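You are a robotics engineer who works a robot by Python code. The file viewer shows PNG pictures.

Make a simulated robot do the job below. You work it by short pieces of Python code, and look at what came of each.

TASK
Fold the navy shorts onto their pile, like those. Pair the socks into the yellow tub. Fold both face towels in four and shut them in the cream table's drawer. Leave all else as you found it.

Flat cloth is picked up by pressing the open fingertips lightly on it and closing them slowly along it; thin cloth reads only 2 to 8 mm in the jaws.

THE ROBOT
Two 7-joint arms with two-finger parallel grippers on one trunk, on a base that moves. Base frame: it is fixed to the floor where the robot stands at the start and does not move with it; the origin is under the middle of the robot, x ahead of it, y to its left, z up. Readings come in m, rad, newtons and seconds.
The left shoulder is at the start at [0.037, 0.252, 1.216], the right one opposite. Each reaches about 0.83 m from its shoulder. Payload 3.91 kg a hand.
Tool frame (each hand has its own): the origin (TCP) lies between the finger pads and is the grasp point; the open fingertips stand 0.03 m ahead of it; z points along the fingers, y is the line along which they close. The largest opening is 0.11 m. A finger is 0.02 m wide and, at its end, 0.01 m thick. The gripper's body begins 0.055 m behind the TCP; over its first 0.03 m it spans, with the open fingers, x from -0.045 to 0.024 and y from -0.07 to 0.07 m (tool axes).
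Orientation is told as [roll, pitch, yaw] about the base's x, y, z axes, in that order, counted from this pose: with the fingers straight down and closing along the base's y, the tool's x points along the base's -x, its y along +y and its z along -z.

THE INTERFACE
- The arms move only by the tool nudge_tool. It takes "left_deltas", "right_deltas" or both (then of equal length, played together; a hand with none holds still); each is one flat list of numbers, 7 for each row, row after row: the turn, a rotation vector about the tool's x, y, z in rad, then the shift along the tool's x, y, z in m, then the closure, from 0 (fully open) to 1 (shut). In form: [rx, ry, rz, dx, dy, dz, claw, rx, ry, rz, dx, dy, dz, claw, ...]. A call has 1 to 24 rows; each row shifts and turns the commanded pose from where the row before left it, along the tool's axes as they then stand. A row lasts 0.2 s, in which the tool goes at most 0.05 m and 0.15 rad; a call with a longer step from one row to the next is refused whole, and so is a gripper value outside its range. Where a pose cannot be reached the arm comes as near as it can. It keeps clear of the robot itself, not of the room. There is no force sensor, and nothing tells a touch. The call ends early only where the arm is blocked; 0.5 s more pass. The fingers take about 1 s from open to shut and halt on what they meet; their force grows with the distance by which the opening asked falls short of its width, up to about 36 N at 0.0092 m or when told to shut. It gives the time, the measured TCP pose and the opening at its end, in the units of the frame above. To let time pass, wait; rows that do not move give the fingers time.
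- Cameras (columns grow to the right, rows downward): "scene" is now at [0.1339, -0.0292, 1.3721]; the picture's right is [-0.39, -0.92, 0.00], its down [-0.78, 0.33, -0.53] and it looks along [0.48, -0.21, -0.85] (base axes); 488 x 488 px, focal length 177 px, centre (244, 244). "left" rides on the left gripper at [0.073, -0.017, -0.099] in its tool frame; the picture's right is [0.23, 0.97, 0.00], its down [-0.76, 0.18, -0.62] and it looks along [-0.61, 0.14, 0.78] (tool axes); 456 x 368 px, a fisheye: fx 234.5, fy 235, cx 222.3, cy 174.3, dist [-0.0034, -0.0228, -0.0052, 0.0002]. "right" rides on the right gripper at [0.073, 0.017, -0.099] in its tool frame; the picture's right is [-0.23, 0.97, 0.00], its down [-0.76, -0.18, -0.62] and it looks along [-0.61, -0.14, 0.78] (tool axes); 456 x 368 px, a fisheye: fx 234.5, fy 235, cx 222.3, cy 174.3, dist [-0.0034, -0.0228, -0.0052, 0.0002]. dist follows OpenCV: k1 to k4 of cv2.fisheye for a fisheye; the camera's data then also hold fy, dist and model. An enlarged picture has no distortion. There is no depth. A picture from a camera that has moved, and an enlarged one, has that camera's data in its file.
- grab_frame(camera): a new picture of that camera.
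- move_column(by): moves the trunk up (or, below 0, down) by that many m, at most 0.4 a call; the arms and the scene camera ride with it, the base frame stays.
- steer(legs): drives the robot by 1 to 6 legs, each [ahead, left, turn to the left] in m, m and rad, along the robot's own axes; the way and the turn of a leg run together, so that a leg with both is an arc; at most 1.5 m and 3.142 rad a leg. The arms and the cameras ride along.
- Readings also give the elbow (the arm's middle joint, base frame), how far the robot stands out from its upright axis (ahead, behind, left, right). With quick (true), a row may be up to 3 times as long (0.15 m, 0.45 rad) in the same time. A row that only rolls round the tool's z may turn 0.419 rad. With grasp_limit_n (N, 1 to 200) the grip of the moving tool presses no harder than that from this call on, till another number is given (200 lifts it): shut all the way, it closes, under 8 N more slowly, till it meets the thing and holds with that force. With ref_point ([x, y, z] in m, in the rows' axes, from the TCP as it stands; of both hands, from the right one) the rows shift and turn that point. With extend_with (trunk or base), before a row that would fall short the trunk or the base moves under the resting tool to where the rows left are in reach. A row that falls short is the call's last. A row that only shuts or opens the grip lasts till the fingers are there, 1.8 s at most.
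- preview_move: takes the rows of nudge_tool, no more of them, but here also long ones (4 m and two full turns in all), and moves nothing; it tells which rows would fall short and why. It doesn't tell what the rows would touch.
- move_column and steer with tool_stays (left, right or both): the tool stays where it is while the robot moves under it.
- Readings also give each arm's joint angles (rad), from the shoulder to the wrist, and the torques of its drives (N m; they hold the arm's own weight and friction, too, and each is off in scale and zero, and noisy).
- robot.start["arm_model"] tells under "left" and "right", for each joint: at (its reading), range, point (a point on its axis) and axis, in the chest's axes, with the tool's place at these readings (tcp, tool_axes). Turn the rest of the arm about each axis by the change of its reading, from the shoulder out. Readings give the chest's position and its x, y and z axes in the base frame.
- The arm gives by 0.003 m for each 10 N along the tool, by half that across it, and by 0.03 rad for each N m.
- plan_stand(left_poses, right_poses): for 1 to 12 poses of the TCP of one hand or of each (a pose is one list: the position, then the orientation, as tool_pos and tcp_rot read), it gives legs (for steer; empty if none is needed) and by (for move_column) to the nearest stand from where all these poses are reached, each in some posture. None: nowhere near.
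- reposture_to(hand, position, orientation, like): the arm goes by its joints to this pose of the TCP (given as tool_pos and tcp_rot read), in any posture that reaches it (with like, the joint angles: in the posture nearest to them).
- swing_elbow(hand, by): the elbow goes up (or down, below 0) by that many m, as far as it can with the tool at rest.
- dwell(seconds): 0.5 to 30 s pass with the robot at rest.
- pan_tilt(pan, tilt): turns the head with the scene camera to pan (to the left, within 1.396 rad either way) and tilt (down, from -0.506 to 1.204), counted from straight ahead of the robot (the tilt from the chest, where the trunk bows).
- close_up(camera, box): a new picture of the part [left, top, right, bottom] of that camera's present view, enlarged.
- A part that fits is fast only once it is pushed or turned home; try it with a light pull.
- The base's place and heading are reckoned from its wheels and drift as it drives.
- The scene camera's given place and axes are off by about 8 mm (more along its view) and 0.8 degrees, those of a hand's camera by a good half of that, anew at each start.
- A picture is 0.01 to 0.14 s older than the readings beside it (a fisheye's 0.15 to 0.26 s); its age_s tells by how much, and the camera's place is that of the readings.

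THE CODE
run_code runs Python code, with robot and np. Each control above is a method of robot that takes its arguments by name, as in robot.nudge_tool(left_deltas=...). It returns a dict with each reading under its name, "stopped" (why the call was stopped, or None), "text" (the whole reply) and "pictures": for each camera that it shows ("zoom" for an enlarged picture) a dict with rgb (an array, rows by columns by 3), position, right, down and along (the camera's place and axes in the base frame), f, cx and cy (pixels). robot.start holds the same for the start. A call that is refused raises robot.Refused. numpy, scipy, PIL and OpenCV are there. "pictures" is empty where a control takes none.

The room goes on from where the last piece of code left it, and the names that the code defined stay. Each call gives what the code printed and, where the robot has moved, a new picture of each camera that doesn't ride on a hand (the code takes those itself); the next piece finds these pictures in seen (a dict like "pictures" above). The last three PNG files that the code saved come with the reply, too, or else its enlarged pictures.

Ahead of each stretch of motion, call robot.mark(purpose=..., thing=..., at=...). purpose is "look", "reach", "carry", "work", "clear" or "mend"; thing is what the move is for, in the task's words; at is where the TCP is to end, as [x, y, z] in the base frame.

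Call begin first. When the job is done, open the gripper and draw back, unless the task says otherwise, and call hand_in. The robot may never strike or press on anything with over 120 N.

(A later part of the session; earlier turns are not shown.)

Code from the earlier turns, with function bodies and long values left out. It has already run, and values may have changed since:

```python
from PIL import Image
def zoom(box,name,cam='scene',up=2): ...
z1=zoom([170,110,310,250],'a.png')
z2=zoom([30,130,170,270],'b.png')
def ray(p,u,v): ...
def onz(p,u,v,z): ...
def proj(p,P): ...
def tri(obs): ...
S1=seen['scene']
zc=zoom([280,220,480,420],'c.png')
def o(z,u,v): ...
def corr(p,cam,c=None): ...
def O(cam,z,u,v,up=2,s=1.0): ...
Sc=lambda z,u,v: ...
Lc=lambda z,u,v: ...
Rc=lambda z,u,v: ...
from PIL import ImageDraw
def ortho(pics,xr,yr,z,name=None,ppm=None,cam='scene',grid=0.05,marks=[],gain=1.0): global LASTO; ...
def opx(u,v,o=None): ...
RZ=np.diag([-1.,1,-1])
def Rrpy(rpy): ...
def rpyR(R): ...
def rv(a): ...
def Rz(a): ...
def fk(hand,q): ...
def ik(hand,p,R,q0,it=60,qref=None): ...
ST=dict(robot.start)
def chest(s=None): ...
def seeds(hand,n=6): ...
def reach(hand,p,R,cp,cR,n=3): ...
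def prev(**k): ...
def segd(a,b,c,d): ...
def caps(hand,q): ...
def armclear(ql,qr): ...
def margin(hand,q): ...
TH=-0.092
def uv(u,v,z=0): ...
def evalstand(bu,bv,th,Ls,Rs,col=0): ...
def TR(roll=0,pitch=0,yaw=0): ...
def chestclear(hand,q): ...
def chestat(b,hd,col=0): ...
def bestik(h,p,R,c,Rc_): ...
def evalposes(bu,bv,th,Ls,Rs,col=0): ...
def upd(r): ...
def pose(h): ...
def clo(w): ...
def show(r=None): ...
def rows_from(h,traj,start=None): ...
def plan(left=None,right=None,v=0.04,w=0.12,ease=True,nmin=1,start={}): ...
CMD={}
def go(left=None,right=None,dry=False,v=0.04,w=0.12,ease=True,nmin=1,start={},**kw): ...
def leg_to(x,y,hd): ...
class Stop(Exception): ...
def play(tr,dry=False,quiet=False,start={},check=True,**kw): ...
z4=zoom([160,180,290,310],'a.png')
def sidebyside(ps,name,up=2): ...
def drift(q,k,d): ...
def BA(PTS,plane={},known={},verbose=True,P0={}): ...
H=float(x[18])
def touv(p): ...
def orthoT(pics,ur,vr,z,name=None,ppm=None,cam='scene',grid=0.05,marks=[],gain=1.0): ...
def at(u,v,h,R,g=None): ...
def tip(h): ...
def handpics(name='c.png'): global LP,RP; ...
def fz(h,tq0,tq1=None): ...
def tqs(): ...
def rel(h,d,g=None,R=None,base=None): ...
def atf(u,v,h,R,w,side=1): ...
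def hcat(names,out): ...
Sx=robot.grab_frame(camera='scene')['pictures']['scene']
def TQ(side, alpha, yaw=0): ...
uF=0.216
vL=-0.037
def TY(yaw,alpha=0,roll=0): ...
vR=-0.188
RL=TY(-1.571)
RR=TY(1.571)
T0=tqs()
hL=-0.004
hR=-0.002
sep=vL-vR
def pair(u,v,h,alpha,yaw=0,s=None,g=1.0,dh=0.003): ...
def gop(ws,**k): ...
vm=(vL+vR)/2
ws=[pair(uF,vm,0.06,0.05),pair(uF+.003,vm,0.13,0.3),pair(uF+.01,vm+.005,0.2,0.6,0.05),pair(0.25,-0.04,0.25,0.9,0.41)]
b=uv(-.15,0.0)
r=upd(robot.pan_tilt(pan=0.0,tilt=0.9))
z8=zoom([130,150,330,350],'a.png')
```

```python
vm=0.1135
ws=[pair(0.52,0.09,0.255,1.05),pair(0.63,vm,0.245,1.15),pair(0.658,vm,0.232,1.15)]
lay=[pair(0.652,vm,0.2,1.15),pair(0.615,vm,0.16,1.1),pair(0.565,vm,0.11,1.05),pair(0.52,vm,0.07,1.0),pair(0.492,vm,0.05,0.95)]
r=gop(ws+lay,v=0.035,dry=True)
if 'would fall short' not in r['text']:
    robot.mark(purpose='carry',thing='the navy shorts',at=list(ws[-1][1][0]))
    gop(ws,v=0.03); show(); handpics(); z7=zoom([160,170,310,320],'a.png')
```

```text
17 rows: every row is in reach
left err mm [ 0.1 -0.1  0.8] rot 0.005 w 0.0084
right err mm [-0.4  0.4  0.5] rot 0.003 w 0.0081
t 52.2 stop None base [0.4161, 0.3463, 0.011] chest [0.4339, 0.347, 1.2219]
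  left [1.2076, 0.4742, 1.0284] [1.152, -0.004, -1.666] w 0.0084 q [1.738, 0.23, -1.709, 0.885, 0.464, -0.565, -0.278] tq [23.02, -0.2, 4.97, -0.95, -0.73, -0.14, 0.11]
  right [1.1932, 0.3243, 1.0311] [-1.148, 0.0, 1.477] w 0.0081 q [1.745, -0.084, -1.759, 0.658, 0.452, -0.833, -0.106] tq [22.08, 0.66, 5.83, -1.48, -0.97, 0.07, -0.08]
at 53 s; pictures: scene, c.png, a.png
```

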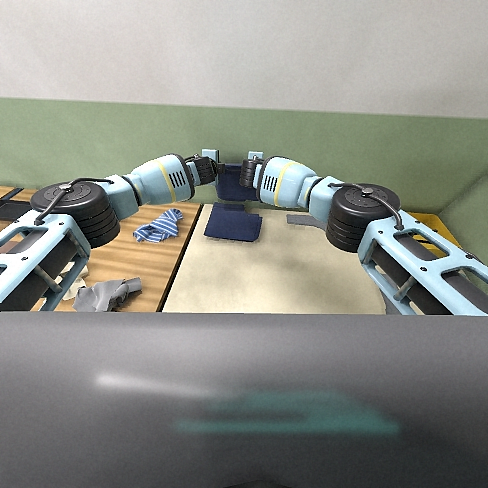

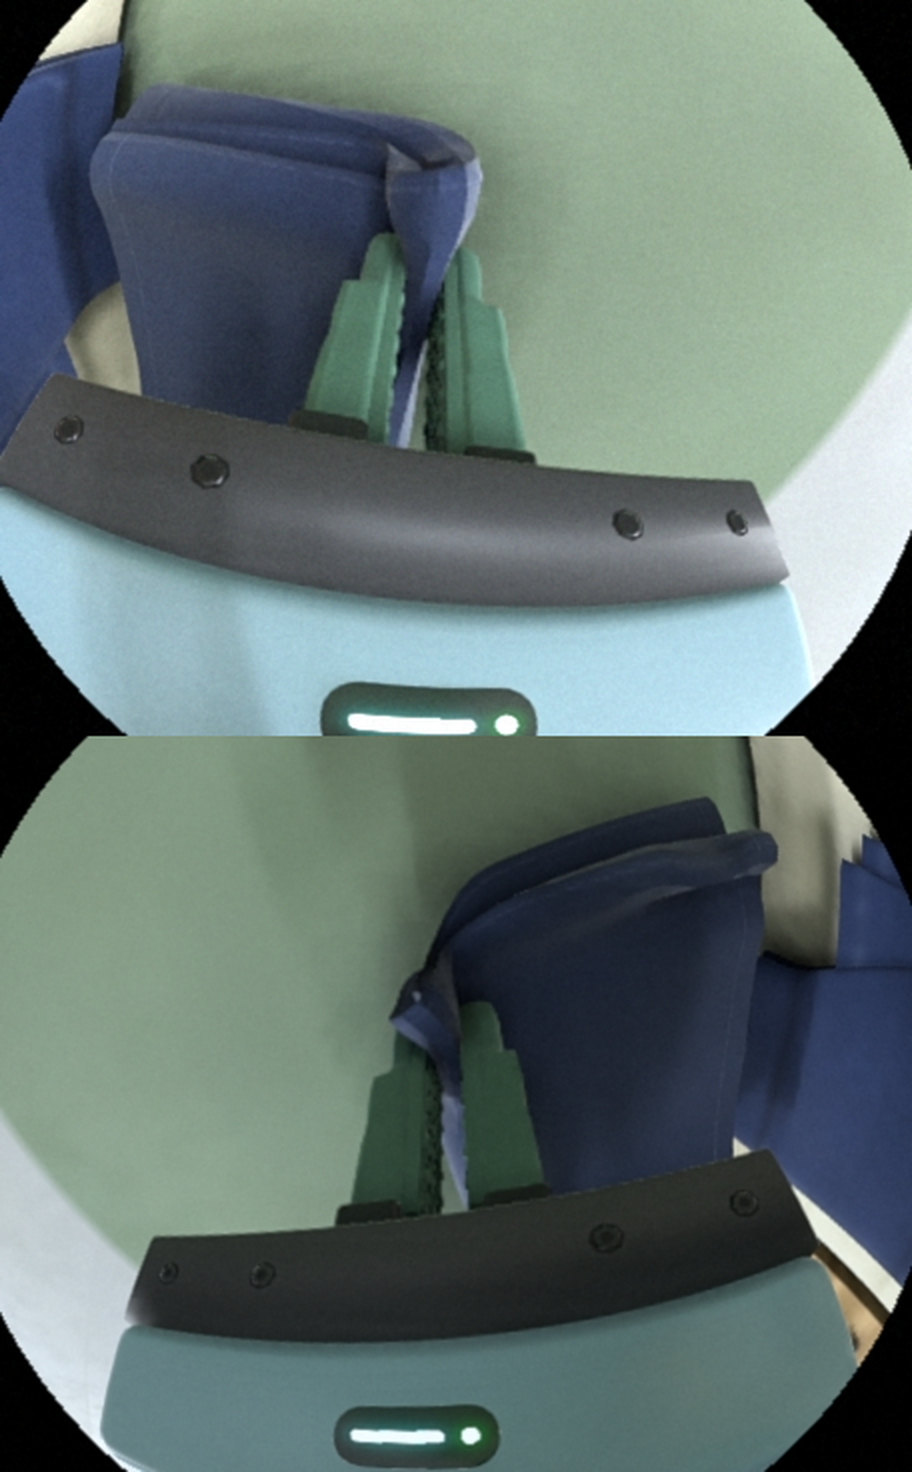

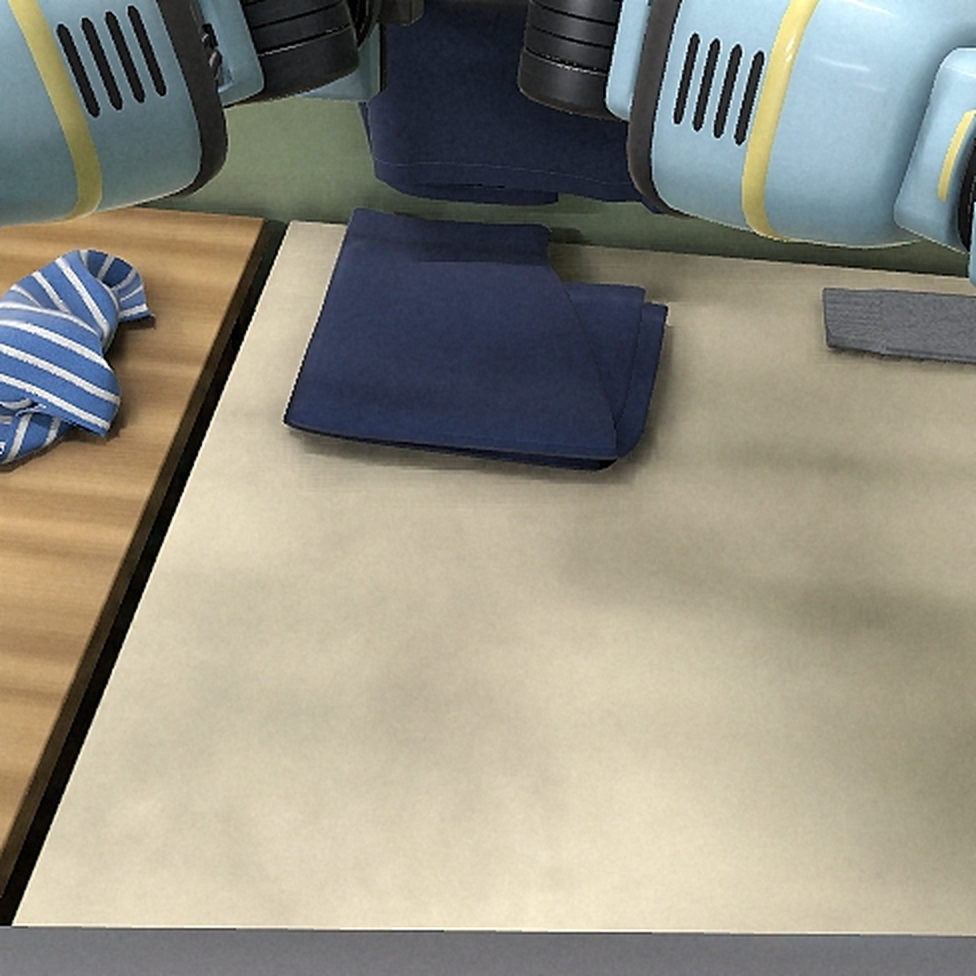

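```python
def zp_(z,u,v,cam='scene',up=2): return corr(z,cam),(u+.5)/up-.5,(v+.5)/up-.5
def onh(z,u,v,h,cam='scene',up=2): return np.append(touv(onz(*zp_(z,u,v,cam,up),H+h)),h).round(4)
def onu(z,u,v,uu,cam='scene',up=2):
    o_,d=ray(*zp_(z,u,v,cam,up)); a=np.append(touv(o_),o_[2]-H); dd=Rz(-TH)@d; return (a+dd*(uu-a[0])/dd[0]).round(4)
print('hem',onu(z7,470,186,0.662),'hem left',onu(z7,372,170,0.655),'waist',onu(z7,500,203,0.682),'waist R',onu(z7,557,202,0.682),'left edge',onu(z7,361,105,0.675))
for n,(u,v) in dict(NL=(283,422),FL=(355,208),FR=(548,227),NR=(617,455)).items(): print(n,onh(z7,u,v,0.031))
print('table',onh(z7,288,222,0),onh(z7,14,925,0))
print(tri([zp_(z7,355,208),zp_(z4,160,119),zp_(z2,246,220)]))
```

```text
hem [0.662  0.1399 0.0742] hem left [0.655  0.2098 0.0874] waist [0.682  0.1214 0.0446] waist R [0.682  0.0778 0.0497] left edge [0.675  0.2171 0.1273]
NL [0.4595 0.2351 0.031 ]
FL [0.6793 0.2349 0.031 ]
FR [0.6748 0.0838 0.031 ]
NR [0.4575 0.014  0.031 ]
table [0.6928 0.297  0.    ] [0.1359 0.2984 0.    ]
(array([1.2508628 , 0.51759352, 0.81994686]), [0.004574970966887206, 0.0033051327039716185, 0.0016516723075050066])
at 53 s; pictures: none, as the robot has not moved
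```

```python
vm=0.118
lay=[pair(0.65,vm,0.205,1.15),pair(0.612,vm,0.16,1.1),pair(0.565,vm,0.112,1.05),pair(0.52,vm,0.072,1.0),pair(0.49,vm,0.052,0.95)]
robot.mark(purpose='carry',thing='the navy shorts',at=list(lay[-1][1][0]))
gop(lay,v=0.02); show(); handpics(); z7=zoom([170,170,290,290],'a.png')
```

```text
left err mm [-0.6  0.1 -0.5] rot 0.002 w 0.0084
right err mm [ 0.6 -0.9 -0.9] rot 0.004 w 0.0077
t 56.6 stop None base [0.4161, 0.3463, 0.011] chest [0.4345, 0.3473, 1.2213]
  left [1.0429, 0.494, 0.8523] [0.951, 0.001, -1.661] w 0.0084 q [1.47, 0.508, -1.759, 1.477, 0.15, -0.867, 0.017] tq [18.11, 0.07, 6.09, 0.25, -0.64, -0.42, 0.06]
  right [1.0303, 0.3427, 0.8549] [-0.951, -0.004, 1.478] w 0.0077 q [1.527, 0.086, -1.874, 1.248, 0.288, -1.176, 0.243] tq [18.84, -1.61, 8.69, 1.0, -0.69, -0.28, -0.06]
at 57 s; pictures: scene, c.png, a.png
```

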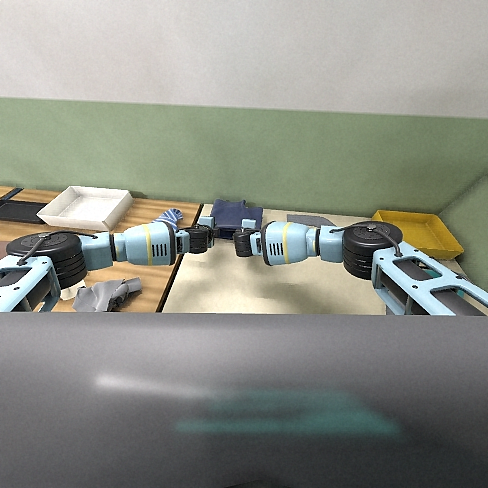

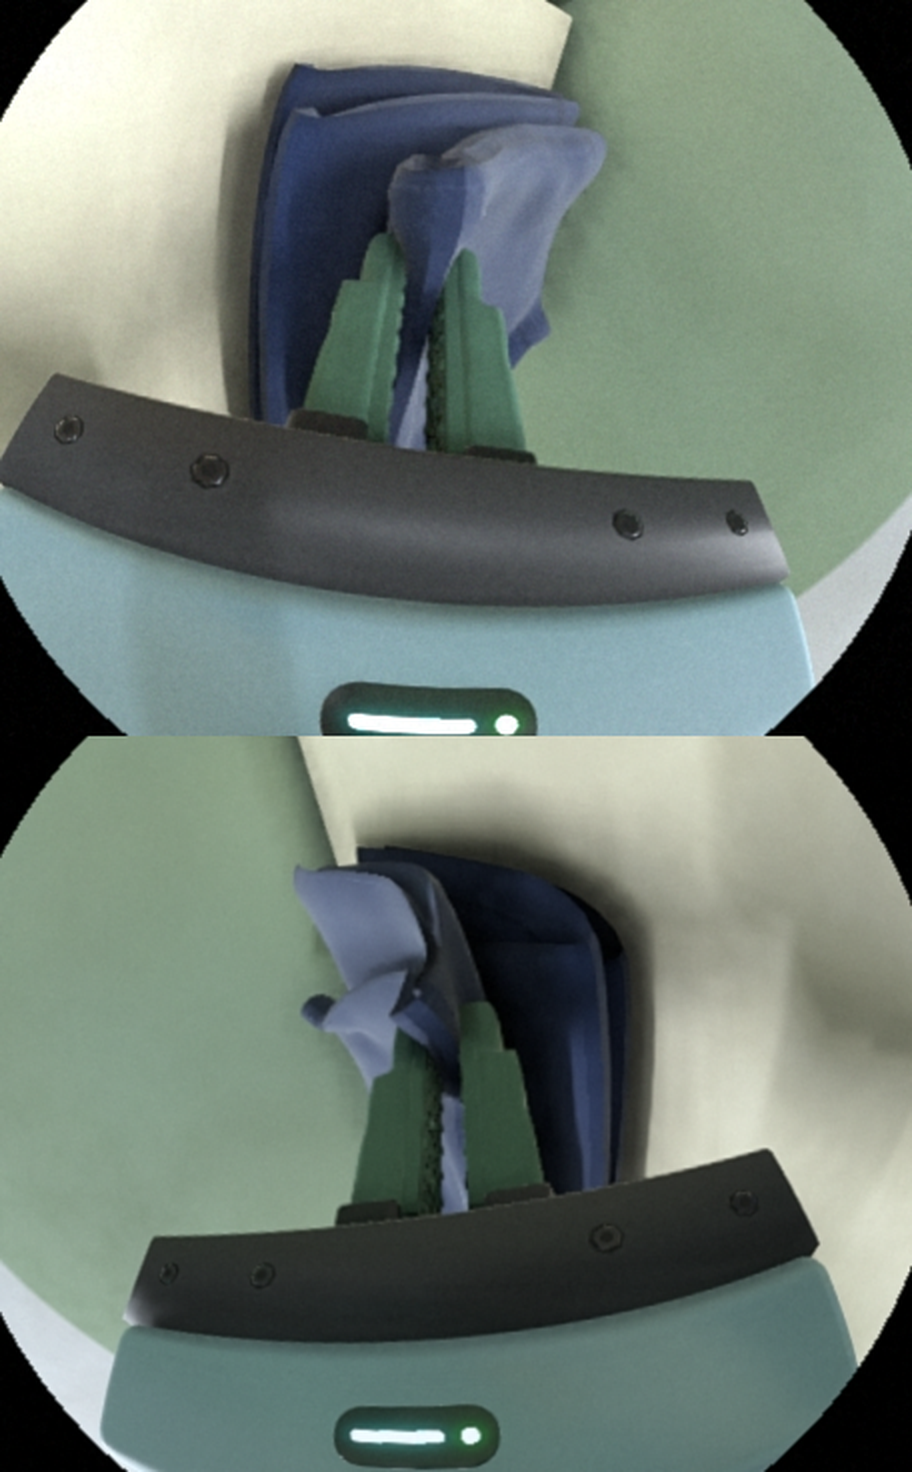

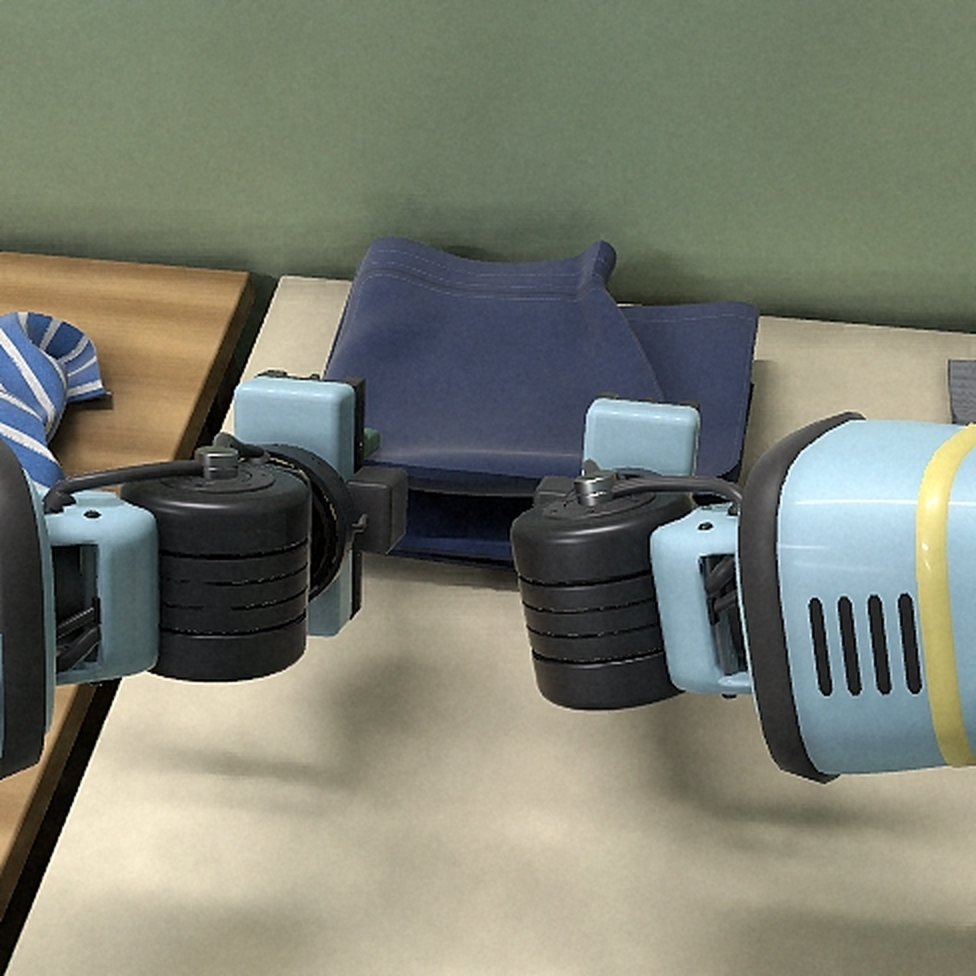

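```python
for h_ in (0.025,0.031,0.037): print(h_,onh(LP,298,110,h_,'left'),onh(LP,577,102,h_,'left'),onh(LP,262,330,h_,'left'),onh(RP,597,940-736,h_,'right'),onh(RP,606,1100-736,h_,'right'))
print('waist',onh(z7,385,238,0.055),onh(z7,500,258,0.05),onh(z7,757,305,0.04))
a=zoom([120,20,320,220],'a.png',cam='left'); b=zoom([130,40,330,240],'b.png',cam='right')
```

```text
0.025 [0.4509 0.2353 0.025 ] [0.6433 0.2419 0.025 ] [0.443  0.1717 0.025 ] [0.4512 0.0191 0.025 ] [0.4507 0.0763 0.025 ]
0.031 [0.446  0.2368 0.031 ] [0.6256 0.2431 0.031 ] [0.4387 0.1775 0.031 ] [0.4462 0.0157 0.031 ] [0.4457 0.0692 0.031 ]
0.037 [0.441  0.2384 0.037 ] [0.6079 0.2442 0.037 ] [0.4343 0.1833 0.037 ] [0.4412 0.0124 0.037 ] [0.4407 0.062  0.037 ]
waist [0.6721 0.2161 0.055 ] [0.668  0.1456 0.05  ] [ 0.6556 -0.0102  0.04  ]
at 57 s; pictures: a.png, b.png
```

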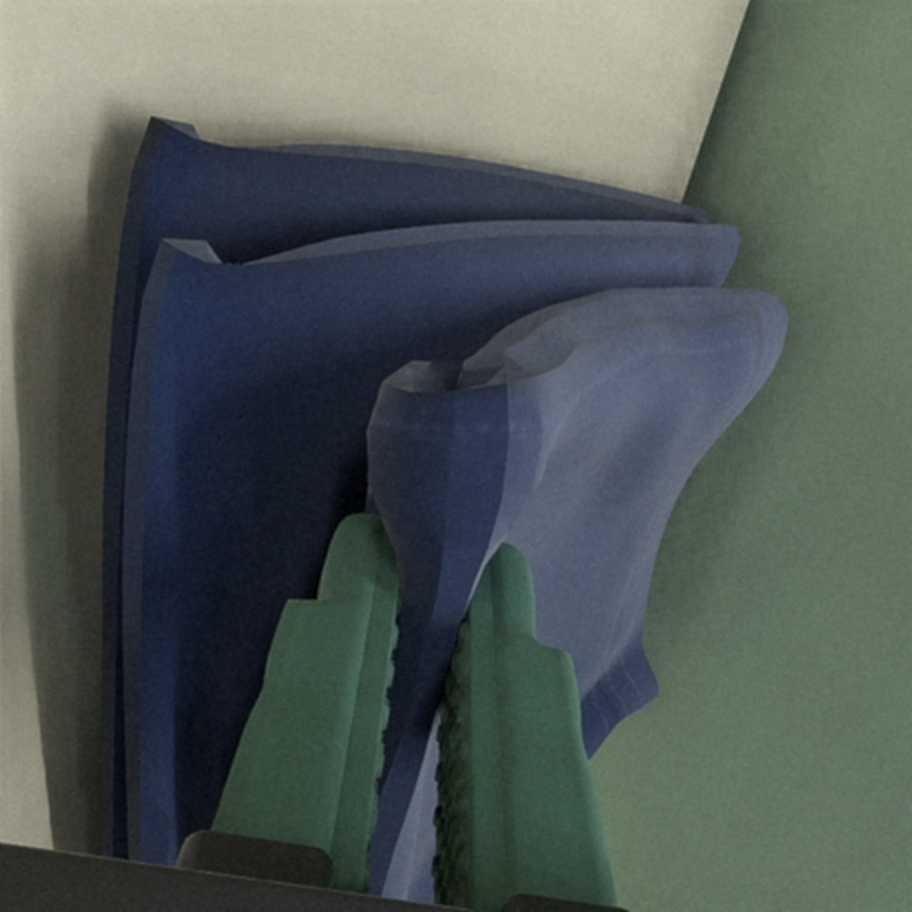

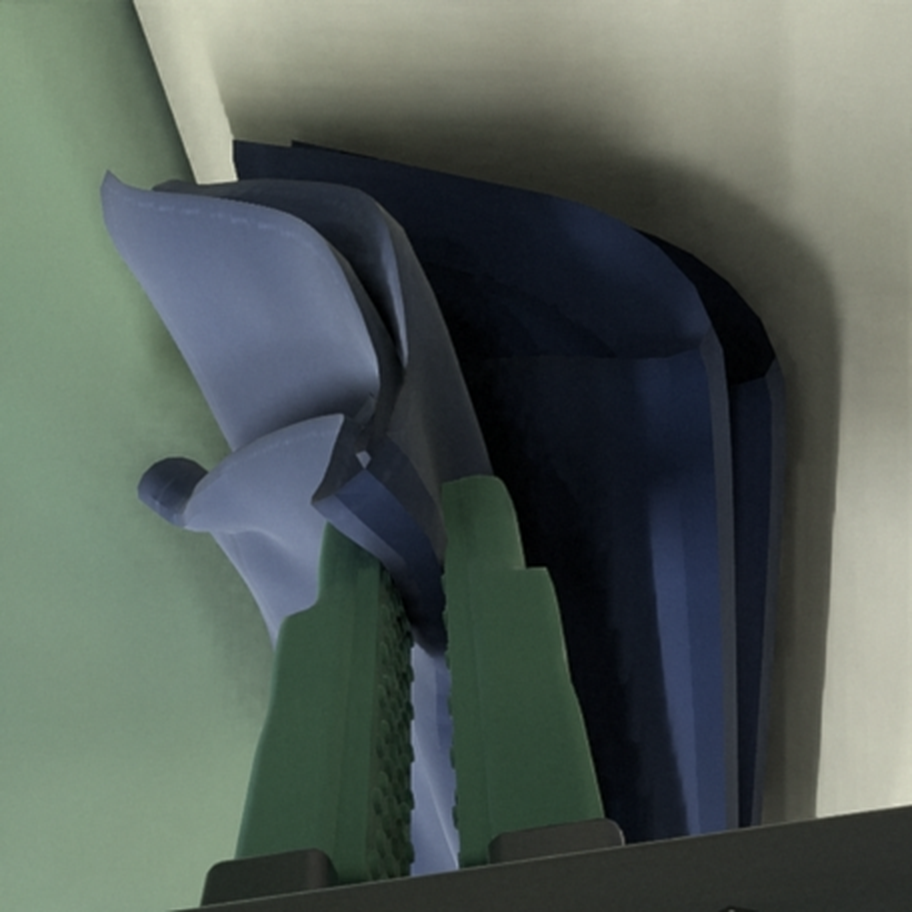

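```python
vm=0.121
ws=[pair(0.481,vm,0.044,0.9)]
robot.mark(purpose='carry',thing='the navy shorts',at=list(ws[-1][1][0]))
gop(ws,v=0.008)
ws=[pair(0.476,vm,0.054,0.8,g=clo(0.04)),pair(0.445,vm,0.075,0.75,g=clo(0.05)),pair(0.40,vm,0.11,0.7,g=clo(0.05))]
robot.mark(purpose='clear',thing='the navy shorts',at=list(ws[-1][1][0]))
gop(ws[:1],nmin=3,ease=False); gop(ws[1:],v=0.025); show(); handpics(); z7=zoom([180,170,290,280],'a.png')
```

```text
left err mm [ 0.2 -0.2 -0.2] rot 0.005 w 0.0084
right err mm [0.6 0.9 0. ] rot 0.006 w 0.0077
left err mm [-0.2  0.7  0.1] rot 0.003 w 0.0403
right err mm [-0.5 -0.2  0.3] rot 0.002 w 0.0403
left err mm [-0.7  0.9  0.2] rot 0.004 w 0.0502
right err mm [-0.6 -1.  -0.3] rot 0.007 w 0.0505
t 60.1 stop None base [0.4161, 0.3463, 0.011] chest [0.4337, 0.3469, 1.2219]
  left [0.9586, 0.5056, 0.9165] [0.698, -0.002, -1.665] w 0.0502 q [1.66, 0.679, -1.787, 1.89, 0.576, -1.1, -0.133] tq [16.6, -0.35, 6.46, -0.09, -0.48, -0.09, 0.02]
  right [0.9448, 0.3534, 0.919] [-0.703, -0.005, 1.482] w 0.0505 q [1.637, 0.183, -1.759, 1.646, 0.609, -1.433, 0.168] tq [17.88, -1.75, 10.43, 1.29, -0.64, -0.05, -0.11]
at 60 s; pictures: scene, c.png, a.png
```

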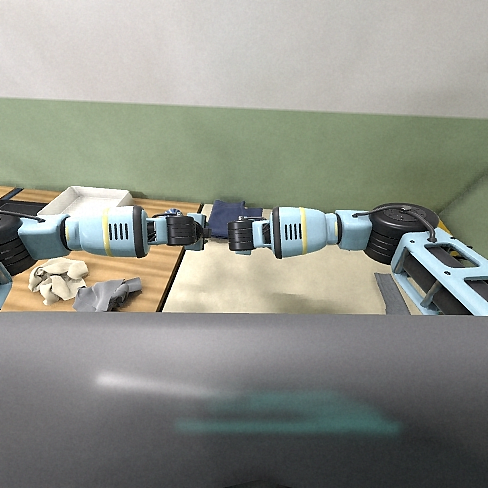

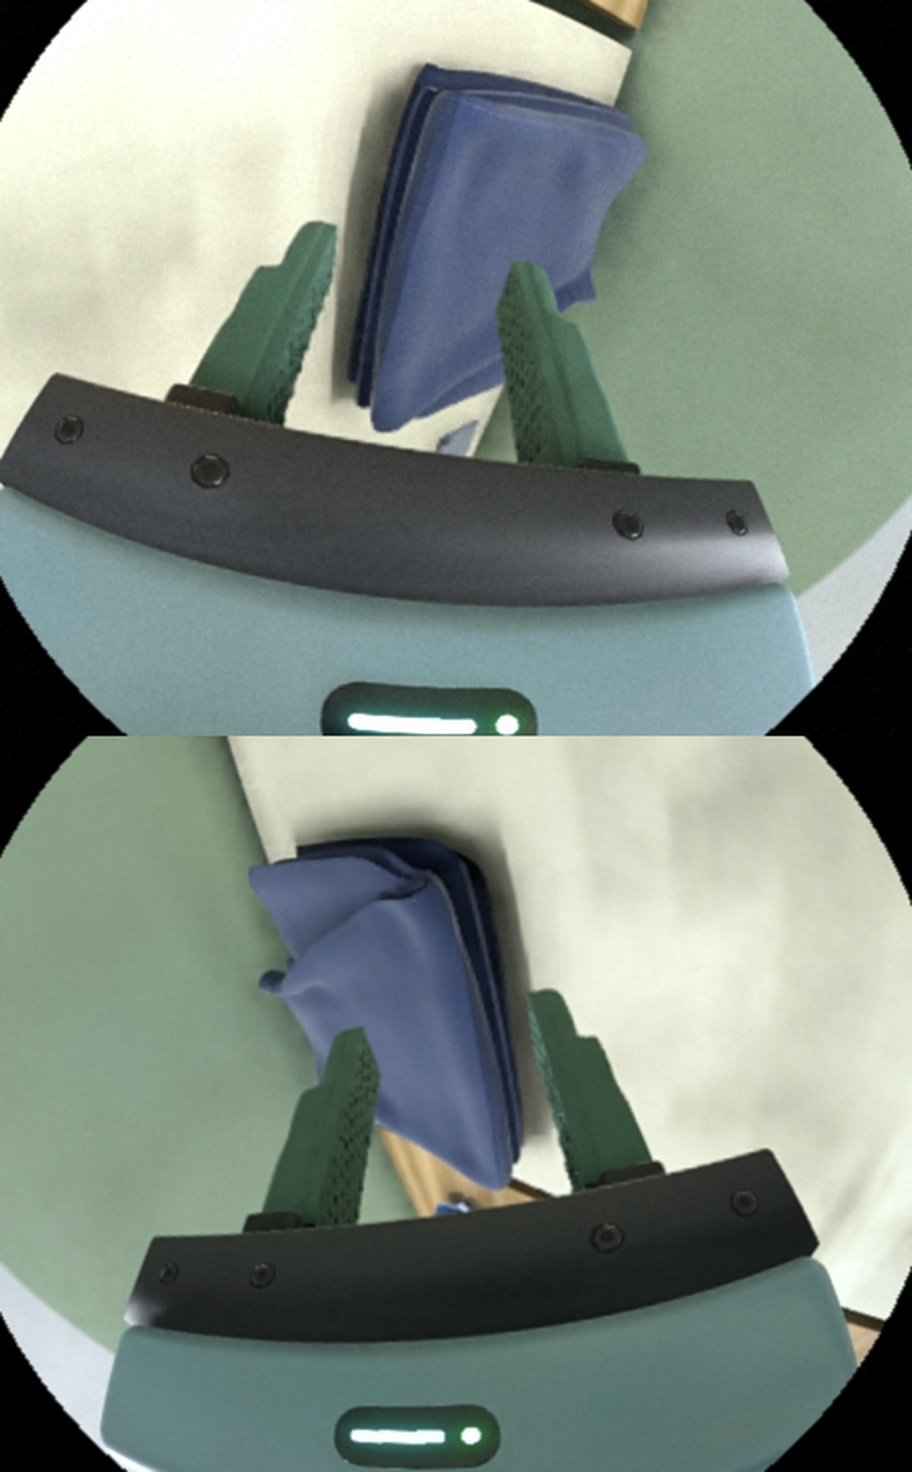

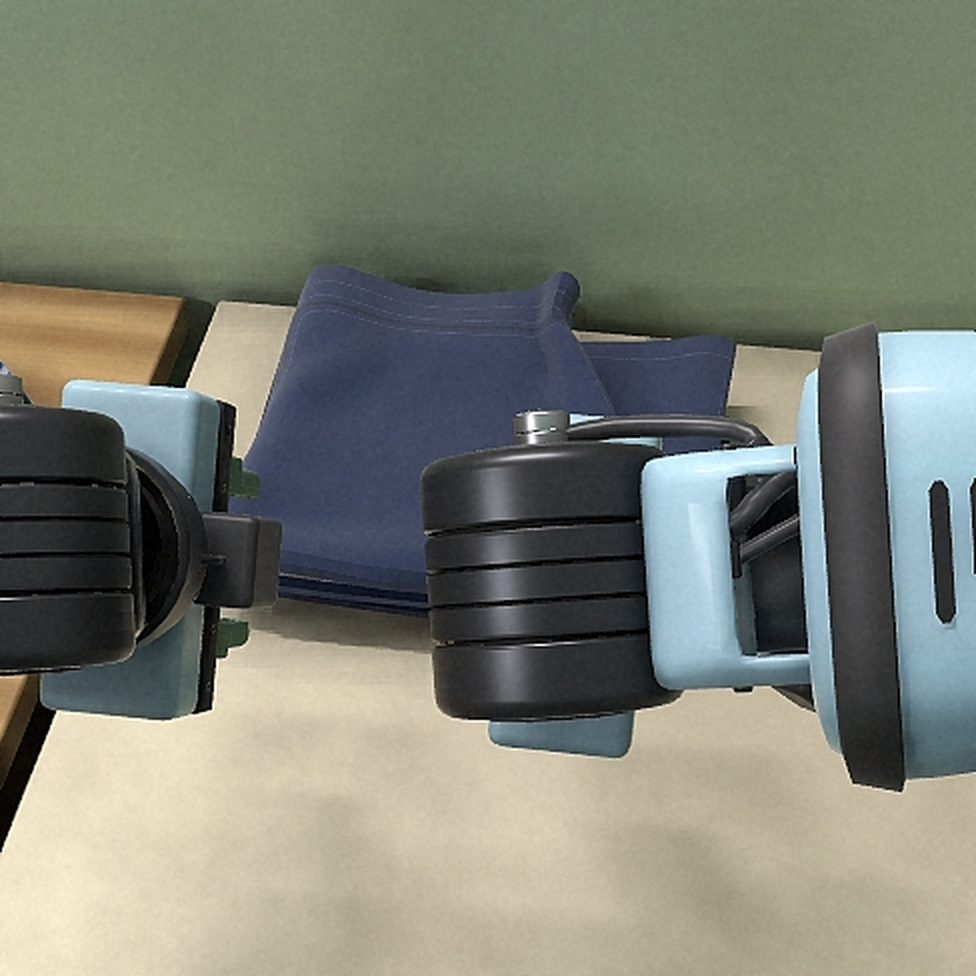

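```python
orthoT([S1,zc],(-0.06,0.74),(-0.86,-0.06),H+0.004,'a.png',ppm=1350)
for n,ob in dict(rimFL=[zp_(z1,335,296),zp_(zc,441,197)],rimBL=[zp_(z1,277,158),zp_(zc,447,101)],rimFR=[zp_(z1,648,243),zp_(zc,775,300)]).items():
    for h_ in (0.06,0.07,0.08): print(n,h_,[touv(onz(*o_,H+h_)).round(3) for o_ in ob])
print('base FL',onh(z1,340,365,0),onh(zc,422,238,0),'base FR',onh(z1,640,310,0),onh(zc,736,341,0))
print(tri([zp_(z1,335,296),(corr(Sx,'scene'),300.5,205.5)]),tri([zp_(z1,277,158),(corr(Sx,'scene'),294.5,191)]))
```

```text
rimFL 0.06 [array([ 0.476, -0.532]), array([ 0.479, -0.527])]
rimFL 0.07 [array([ 0.46 , -0.529]), array([ 0.463, -0.524])]
rimFL 0.08 [array([ 0.444, -0.527]), array([ 0.448, -0.521])]
rimBL 0.06 [array([ 0.678, -0.528]), array([ 0.675, -0.527])]
rimBL 0.07 [array([ 0.658, -0.526]), array([ 0.656, -0.523])]
rimBL 0.08 [array([ 0.638, -0.523]), array([ 0.637, -0.52 ])]
rimFR 0.06 [array([ 0.474, -0.778]), array([ 0.48 , -0.781])]
rimFR 0.07 [array([ 0.458, -0.771]), array([ 0.465, -0.774])]
rimFR 0.08 [array([ 0.442, -0.764]), array([ 0.449, -0.766])]
base FL [ 0.4827 -0.5294  0.    ] [ 0.4861 -0.5323  0.    ] base FR [ 0.4828 -0.7801  0.    ] [ 0.4873 -0.7856  0.    ]
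(array([ 1.19543723, -0.28720306,  0.72688046]), [0.013962324340280462, 0.013962324340280358]) (array([ 1.2165973 , -0.2476287 ,  0.82764559]), [0.003657400359587629, 0.003657400359587488])
at 60 s; pictures: a.png
```

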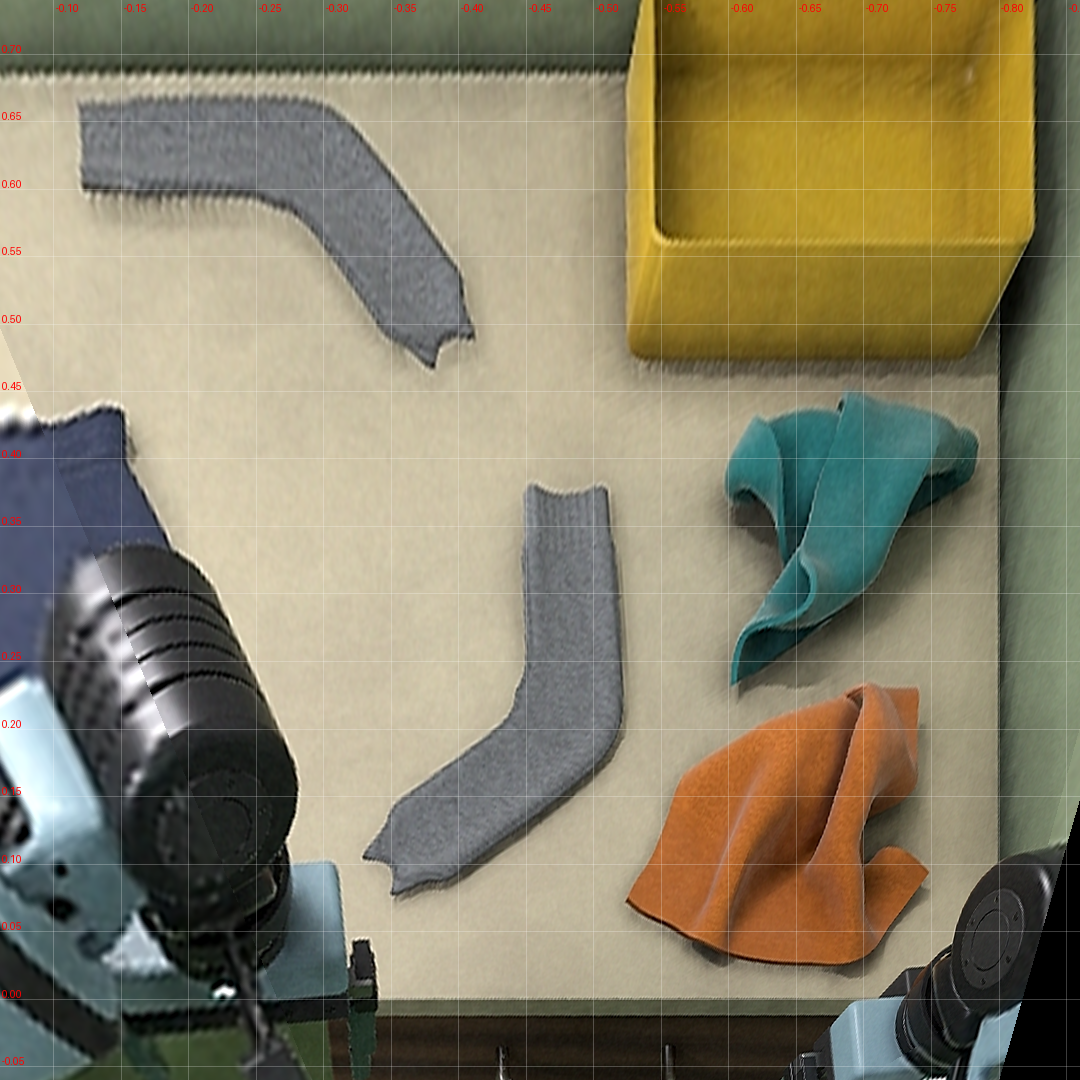

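```python
def TA(yaw,alpha,az=None):
    """hand yawed by yaw (table axes), fingers leaning by alpha toward azimuth az (default: its own yaw)"""
    az=yaw if az is None else az
    return Rz(TH)@rv(alpha*np.array([np.sin(az),-np.cos(az),0]))@Rz(yaw)@RZ
ROT=-1.513
G1=np.array([0.632,-0.16]); G2=np.array([0.52,-0.367])
def m21(p): return Rz(ROT)[:2,:2]@(np.array(p)-[0.632,-0.121])+[0.379,-0.48]
print(m21(G1),m21(G2),m21([0.662,-0.302]),m21([0.479,-0.396]))
for col in (0,-0.08):
  for bu,bv,th in ((-0.17,-0.2,-0.35),(-0.16,-0.2,-0.2),(-0.16,-0.12,-0.3),(-0.15,-0.25,-0.1),(-0.19,-0.12,-0.5)):
    Ls=[at(*G1,0,TA(-0.15,0.7))[:2],at(*m21(G1),0.02,TA(-0.15+ROT,0.45))[:2]]
    Rs=[at(*G2,0,TA(0.15,0.75))[:2],at(*m21(G2),0.02,TA(0.15+ROT,0.2,-0.3))[:2]]
    print(col,bu,bv,th,evalposes(bu,bv,th,Ls,Rs,col))
```

```text
[ 0.34006512 -0.4822528 ] [ 0.12694117 -0.38239699] [ 0.20003515 -0.52040522] [ 0.09562126 -0.34314061]
0 -0.17 -0.2 -0.35 e0.000/0.010 m0.68/0.08 el0.7/0.2 ch0.21/0.13 aa0.11 | e0.000/0.000 m0.32/0.18 el0.8/2.1 ch0.15/0.11 aa0.08
0 -0.16 -0.2 -0.2 e0.004/0.000 m0.15/0.33 el0.2/0.8 ch0.16/0.13 aa0.10 | e0.000/0.000 m0.07/0.17 el0.5/2.2 ch0.13/0.09 aa0.08
0 -0.16 -0.12 -0.3 e0.007/0.000 m0.15/0.40 el0.2/0.6 ch0.16/0.16 aa0.10 | e0.027/0.000 m0.03/0.29 el0.4/2.2 ch0.12/0.13 aa0.06
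0 -0.15 -0.25 -0.1 e0.006/0.000 m0.15/0.59 el0.2/1.0 ch0.16/0.18 aa0.10 | e0.000/0.000 m0.17/0.08 el0.7/2.3 ch0.14/0.07 aa0.08
0 -0.19 -0.12 -0.5 e0.000/0.071 m0.57/0.21 el0.6/0.5 ch0.21/0.14 aa0.14 | e0.000/0.000 m0.16/0.30 el0.3/1.9 ch0.14/0.15 aa0.08
-0.08 -0.17 -0.2 -0.35 e0.000/0.000 m0.54/0.34 el1.1/0.8 ch0.18/0.16 aa0.10 | e0.000/0.000 m0.44/0.03 el1.1/2.3 ch0.17/0.09 aa0.09
-0.08 -0.16 -0.2 -0.2 e0.000/0.000 m0.70/0.58 el0.9/1.2 ch0.21/0.18 aa0.10 | e0.000/0.000 m0.23/0.03 el0.9/2.4 ch0.15/0.07 aa0.09
-0.08 -0.16 -0.12 -0.3 e0.000/0.000 m0.47/0.61 el0.9/1.0 ch0.17/0.19 aa0.10 | e0.001/0.000 m0.03/0.07 el0.5/2.4 ch0.12/0.10 aa0.08
-0.08 -0.15 -0.25 -0.1 e0.000/0.000 m0.48/0.46 el0.9/1.3 ch0.17/0.15 aa0.10 | e0.000/0.001 m0.27/0.03 el1.1/2.5 ch0.15/0.05 aa0.08
-0.08 -0.19 -0.12 -0.5 e0.000/0.021 m0.58/0.03 el1.0/0.1 ch0.18/0.13 aa0.14 | e0.000/0.000 m0.35/0.09 el0.9/2.1 ch0.16/0.14 aa0.09
at 60 s; pictures: none, as the robot has not moved
```

```python
b=uv(-.16,-0.21); robot.mark(purpose='reach',thing='the socks',at=list(uv(0.42,-0.35,0.92)))
r=upd(robot.steer(legs=[leg_to(b[0],b[1],TH-.25)])); show(); print(touv(ST['robot x, y, heading']),tip('left'),tip('right'))
wS=0.055
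RL=TA(-0.15,0.8); RR=TA(0.15,0.8); G1=np.array([0.628,-0.163])
Lw=[at(0.52,-0.19,0.09,TA(-0.8,0.75,-0.2),clo(wS)),at(G1[0]-0.02,G1[1],0.045,RL,clo(wS))]
Rw=[at(0.47,-0.39,0.09,TA(0.7,0.75,0.0),clo(wS)),at(G2[0]-0.02,G2[1],0.045,RR,clo(wS))]
go(Lw+[at(*G1,-0.004,RL)],Rw+[at(*G2,-0.002,RR)],dry=True)
z9=zoom([130,150,400,330],'a.png'); handpics()
```

```text
t 62.5 stop None base [0.3876, 0.1582, -0.352] chest [0.4011, 0.1502, 1.2222]
  left [0.9482, 0.1111, 0.9163] [0.698, -0.004, -2.028] w 0.0502 q [1.66, 0.675, -1.787, 1.887, 0.578, -1.1, -0.133] tq [16.46, 0.06, 6.58, 0.2, -0.62, -0.04, 0.05]
  right [0.8813, -0.0251, 0.9188] [-0.704, -0.006, 1.119] w 0.0505 q [1.637, 0.183, -1.759, 1.646, 0.611, -1.433, 0.168] tq [17.71, -1.45, 9.98, 1.28, -0.69, -0.16, -0.07]
[-0.15672902 -0.20108083] [ 0.42380352 -0.20345091  0.10848781] [ 0.36994603 -0.34495769  0.11110414]
17 rows: every row is in reach
at 63 s; pictures: scene, a.png, c.png
```

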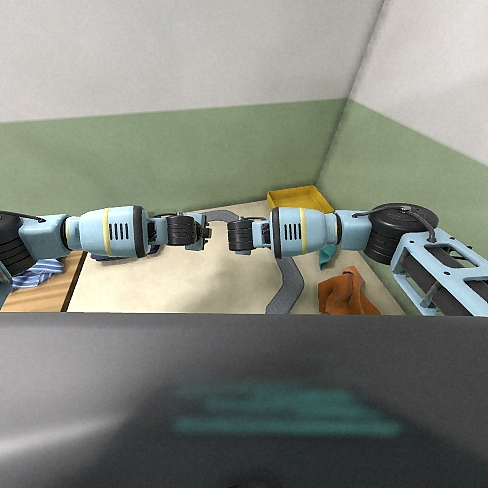

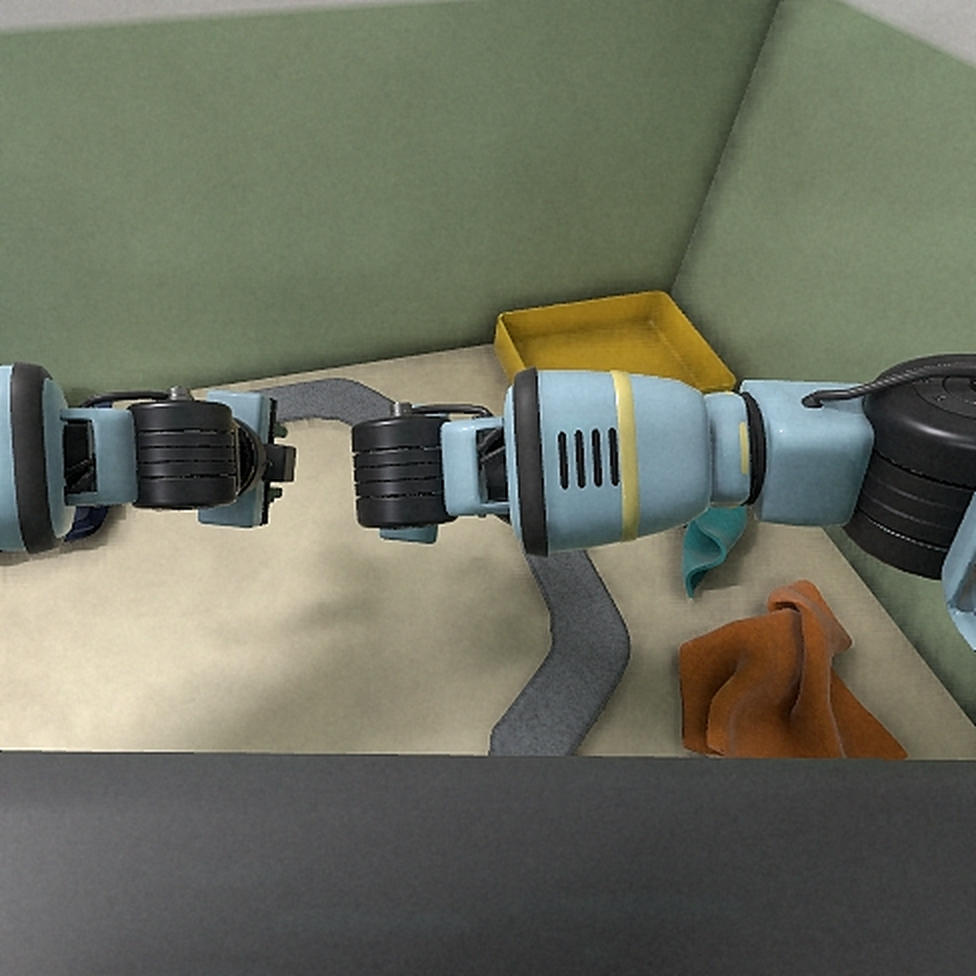

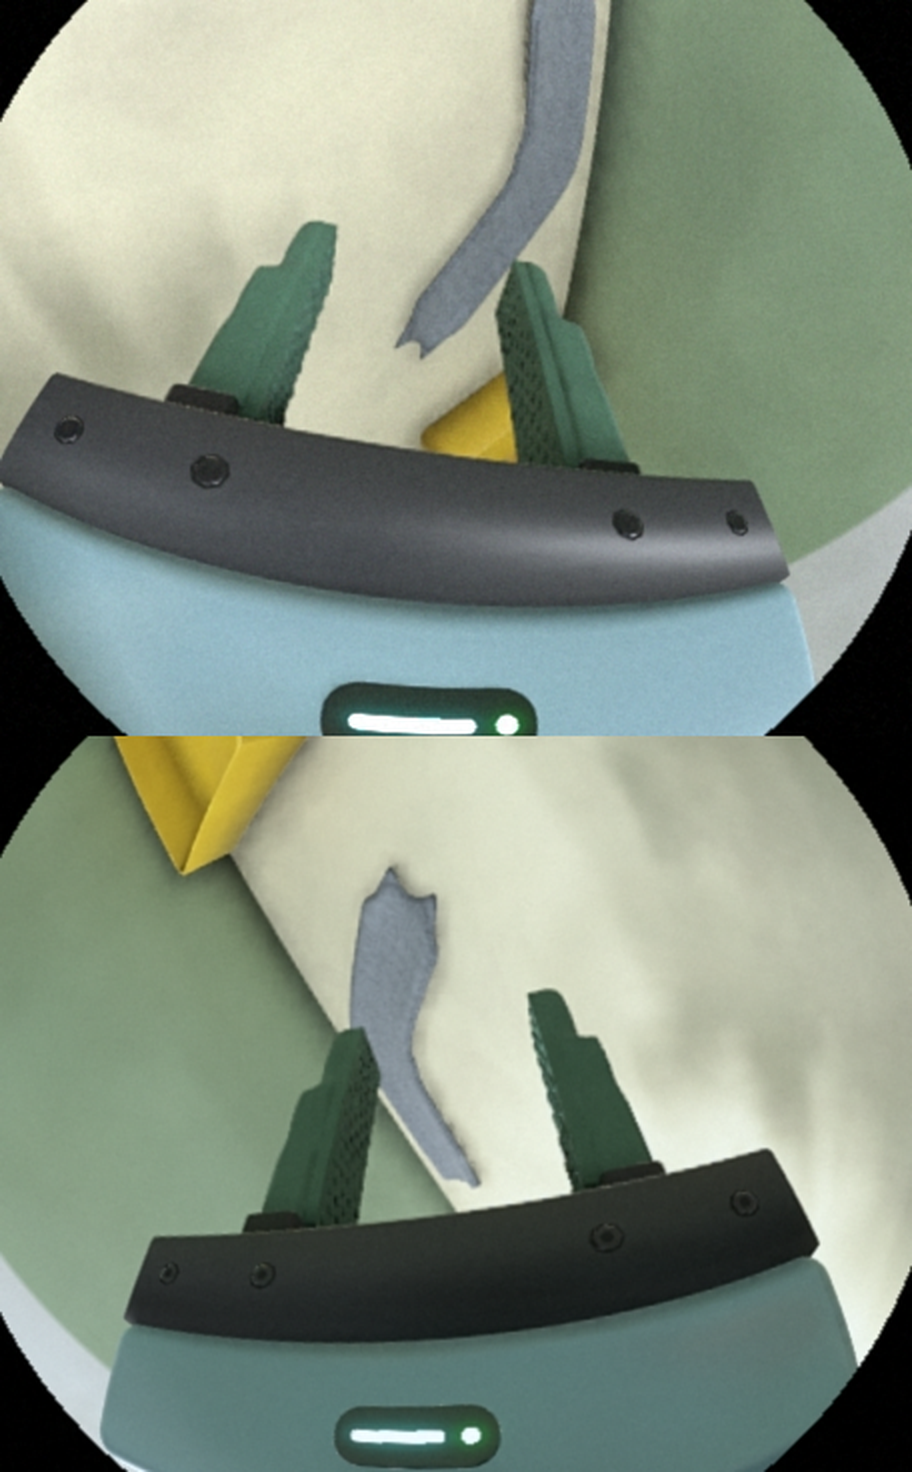

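```python
print('toe R cam',onh(RP,391,868-736,0.004,'right'),onh(RP,436,896-736,0.004,'right'),'L cam',onh(LP,423,358,0.003,'left'),onh(LP,396,348,0.003,'left'))
print('sock1 heel',onh(z9,630,650,0.004),'inner',onh(z9,551,640,0.004))
Lw=[at(0.52,-0.19,0.09,TA(-0.8,0.75,-0.2),clo(wS)),at(G1[0]-0.012,G1[1],0.028,RL,clo(wS))]
Rw=[at(0.47,-0.385,0.09,TA(0.7,0.75,0.0),clo(wS)),at(G2[0]-0.012,G2[1],0.028,RR,clo(wS))]
robot.mark(purpose='reach',thing='the socks',at=list(Rw[-1][0]))
go(Lw,Rw,w=0.14); show(); handpics()
orthoT([('left',LP)],(0.42,0.72),(-0.47,-0.07),H+0.004,'t1.png',ppm=1500,marks=[G1,G2])
orthoT([('right',RP)],(0.42,0.72),(-0.47,-0.07),H+0.004,'t2.png',ppm=1500,marks=[G1,G2])
hcat(['t1.png','t2.png'],'a.png')
```

```text
toe R cam [ 0.4878 -0.4095  0.004 ] [ 0.4642 -0.3793  0.004 ] L cam [ 0.4768 -0.4078  0.003 ] [ 0.4553 -0.3766  0.003 ]
sock1 heel [ 0.1861 -0.5187  0.004 ] inner [ 0.216  -0.4447  0.004 ]
left err mm [-0.1 -0.5 -0. ] rot 0.004 w 0.0542
right err mm [ 0.8 -0.1  0.3] rot 0.004 w 0.0542
t 66.5 stop None base [0.3875, 0.1578, -0.352] chest [0.4008, 0.1492, 1.2224]
  left [1.1396, 0.1298, 0.8337] [0.004, -0.801, -0.248] w 0.0542 q [1.312, 0.372, -1.276, 0.915, 0.436, -0.749, 1.002] tq [20.61, 0.66, 4.65, 1.41, -0.4, 0.1, 0.05]
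  right [1.0136, -0.0694, 0.834] [-0.005, -0.8, 0.061] w 0.0542 q [1.304, 0.079, -1.337, 0.915, 0.527, -0.672, 0.689] tq [19.9, -3.38, 6.8, 4.11, -0.29, 0.6, -0.03]
at 67 s; pictures: scene, t1.png, t2.png, a.png
```

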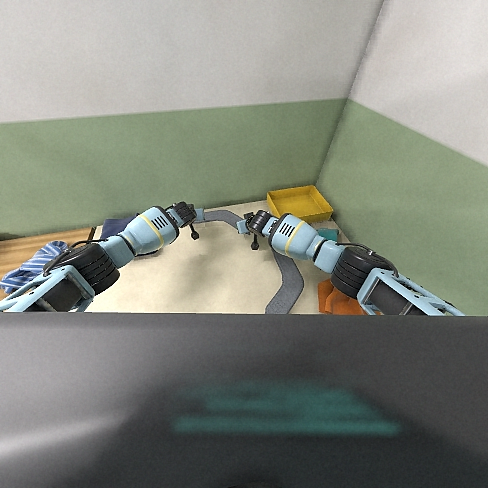

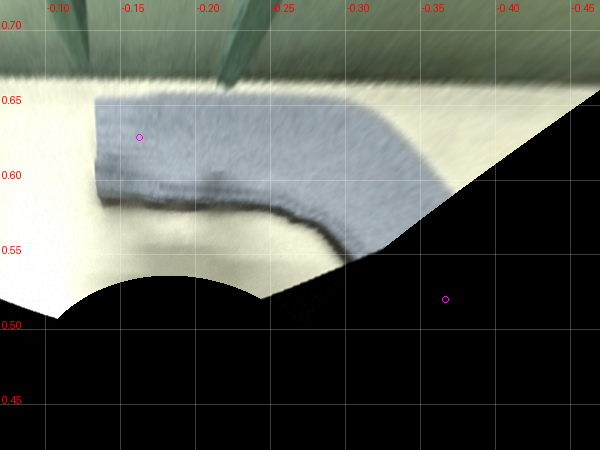

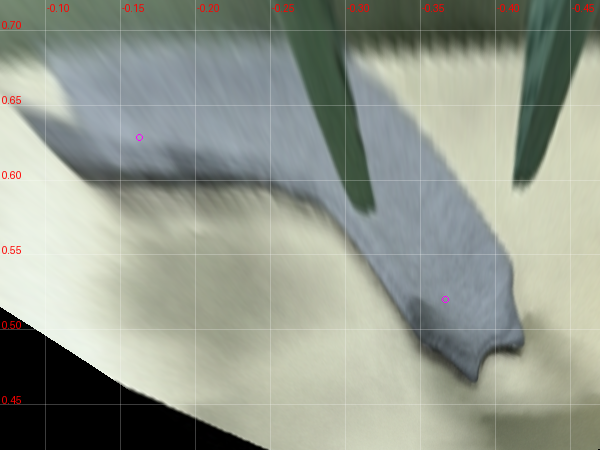

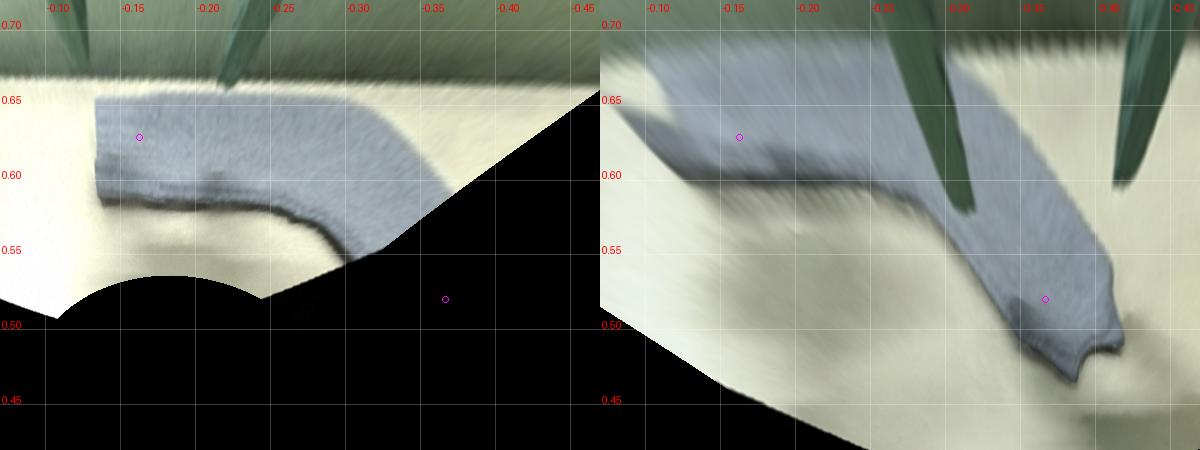

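```python
def overlay(pic,cam,pts,name,up=2,c=None,col=(255,0,255)):
    im=Image.fromarray(pic['rgb']).resize((pic['rgb'].shape[1]*up,pic['rgb'].shape[0]*up),Image.LANCZOS); d=ImageDraw.Draw(im)
    for cc,co in ((None,(255,0,255)),(np.zeros(6),(255,255,0))):
        for u,v in proj(corr(pic,cam,cc),np.array(pts)):
            u=(u+.5)*up-.5; v=(v+.5)*up-.5; d.ellipse([u-3,v-3,u+3,v+3],outline=co)
    im.save(name)
for h,nm in(('left','a.png'),('right','b.png')):
    zz=zoom([120,70,330,230],'t1.png',cam=h); p,R=pose(h); w=ST[h+'_grip_width']
    pts=[p+R@np.array([a,s*w/2,z_]) for s in(1,-1) for a in(-.01,.01) for z_ in(0.03,0.0,-0.02)]
    overlay(zz,h,pts,nm)
import os
for f in('t1.png','t2.png'):
    if os.path.exists(f): os.remove(f)
```

```text
at 67 s; pictures: a.png, b.png
```

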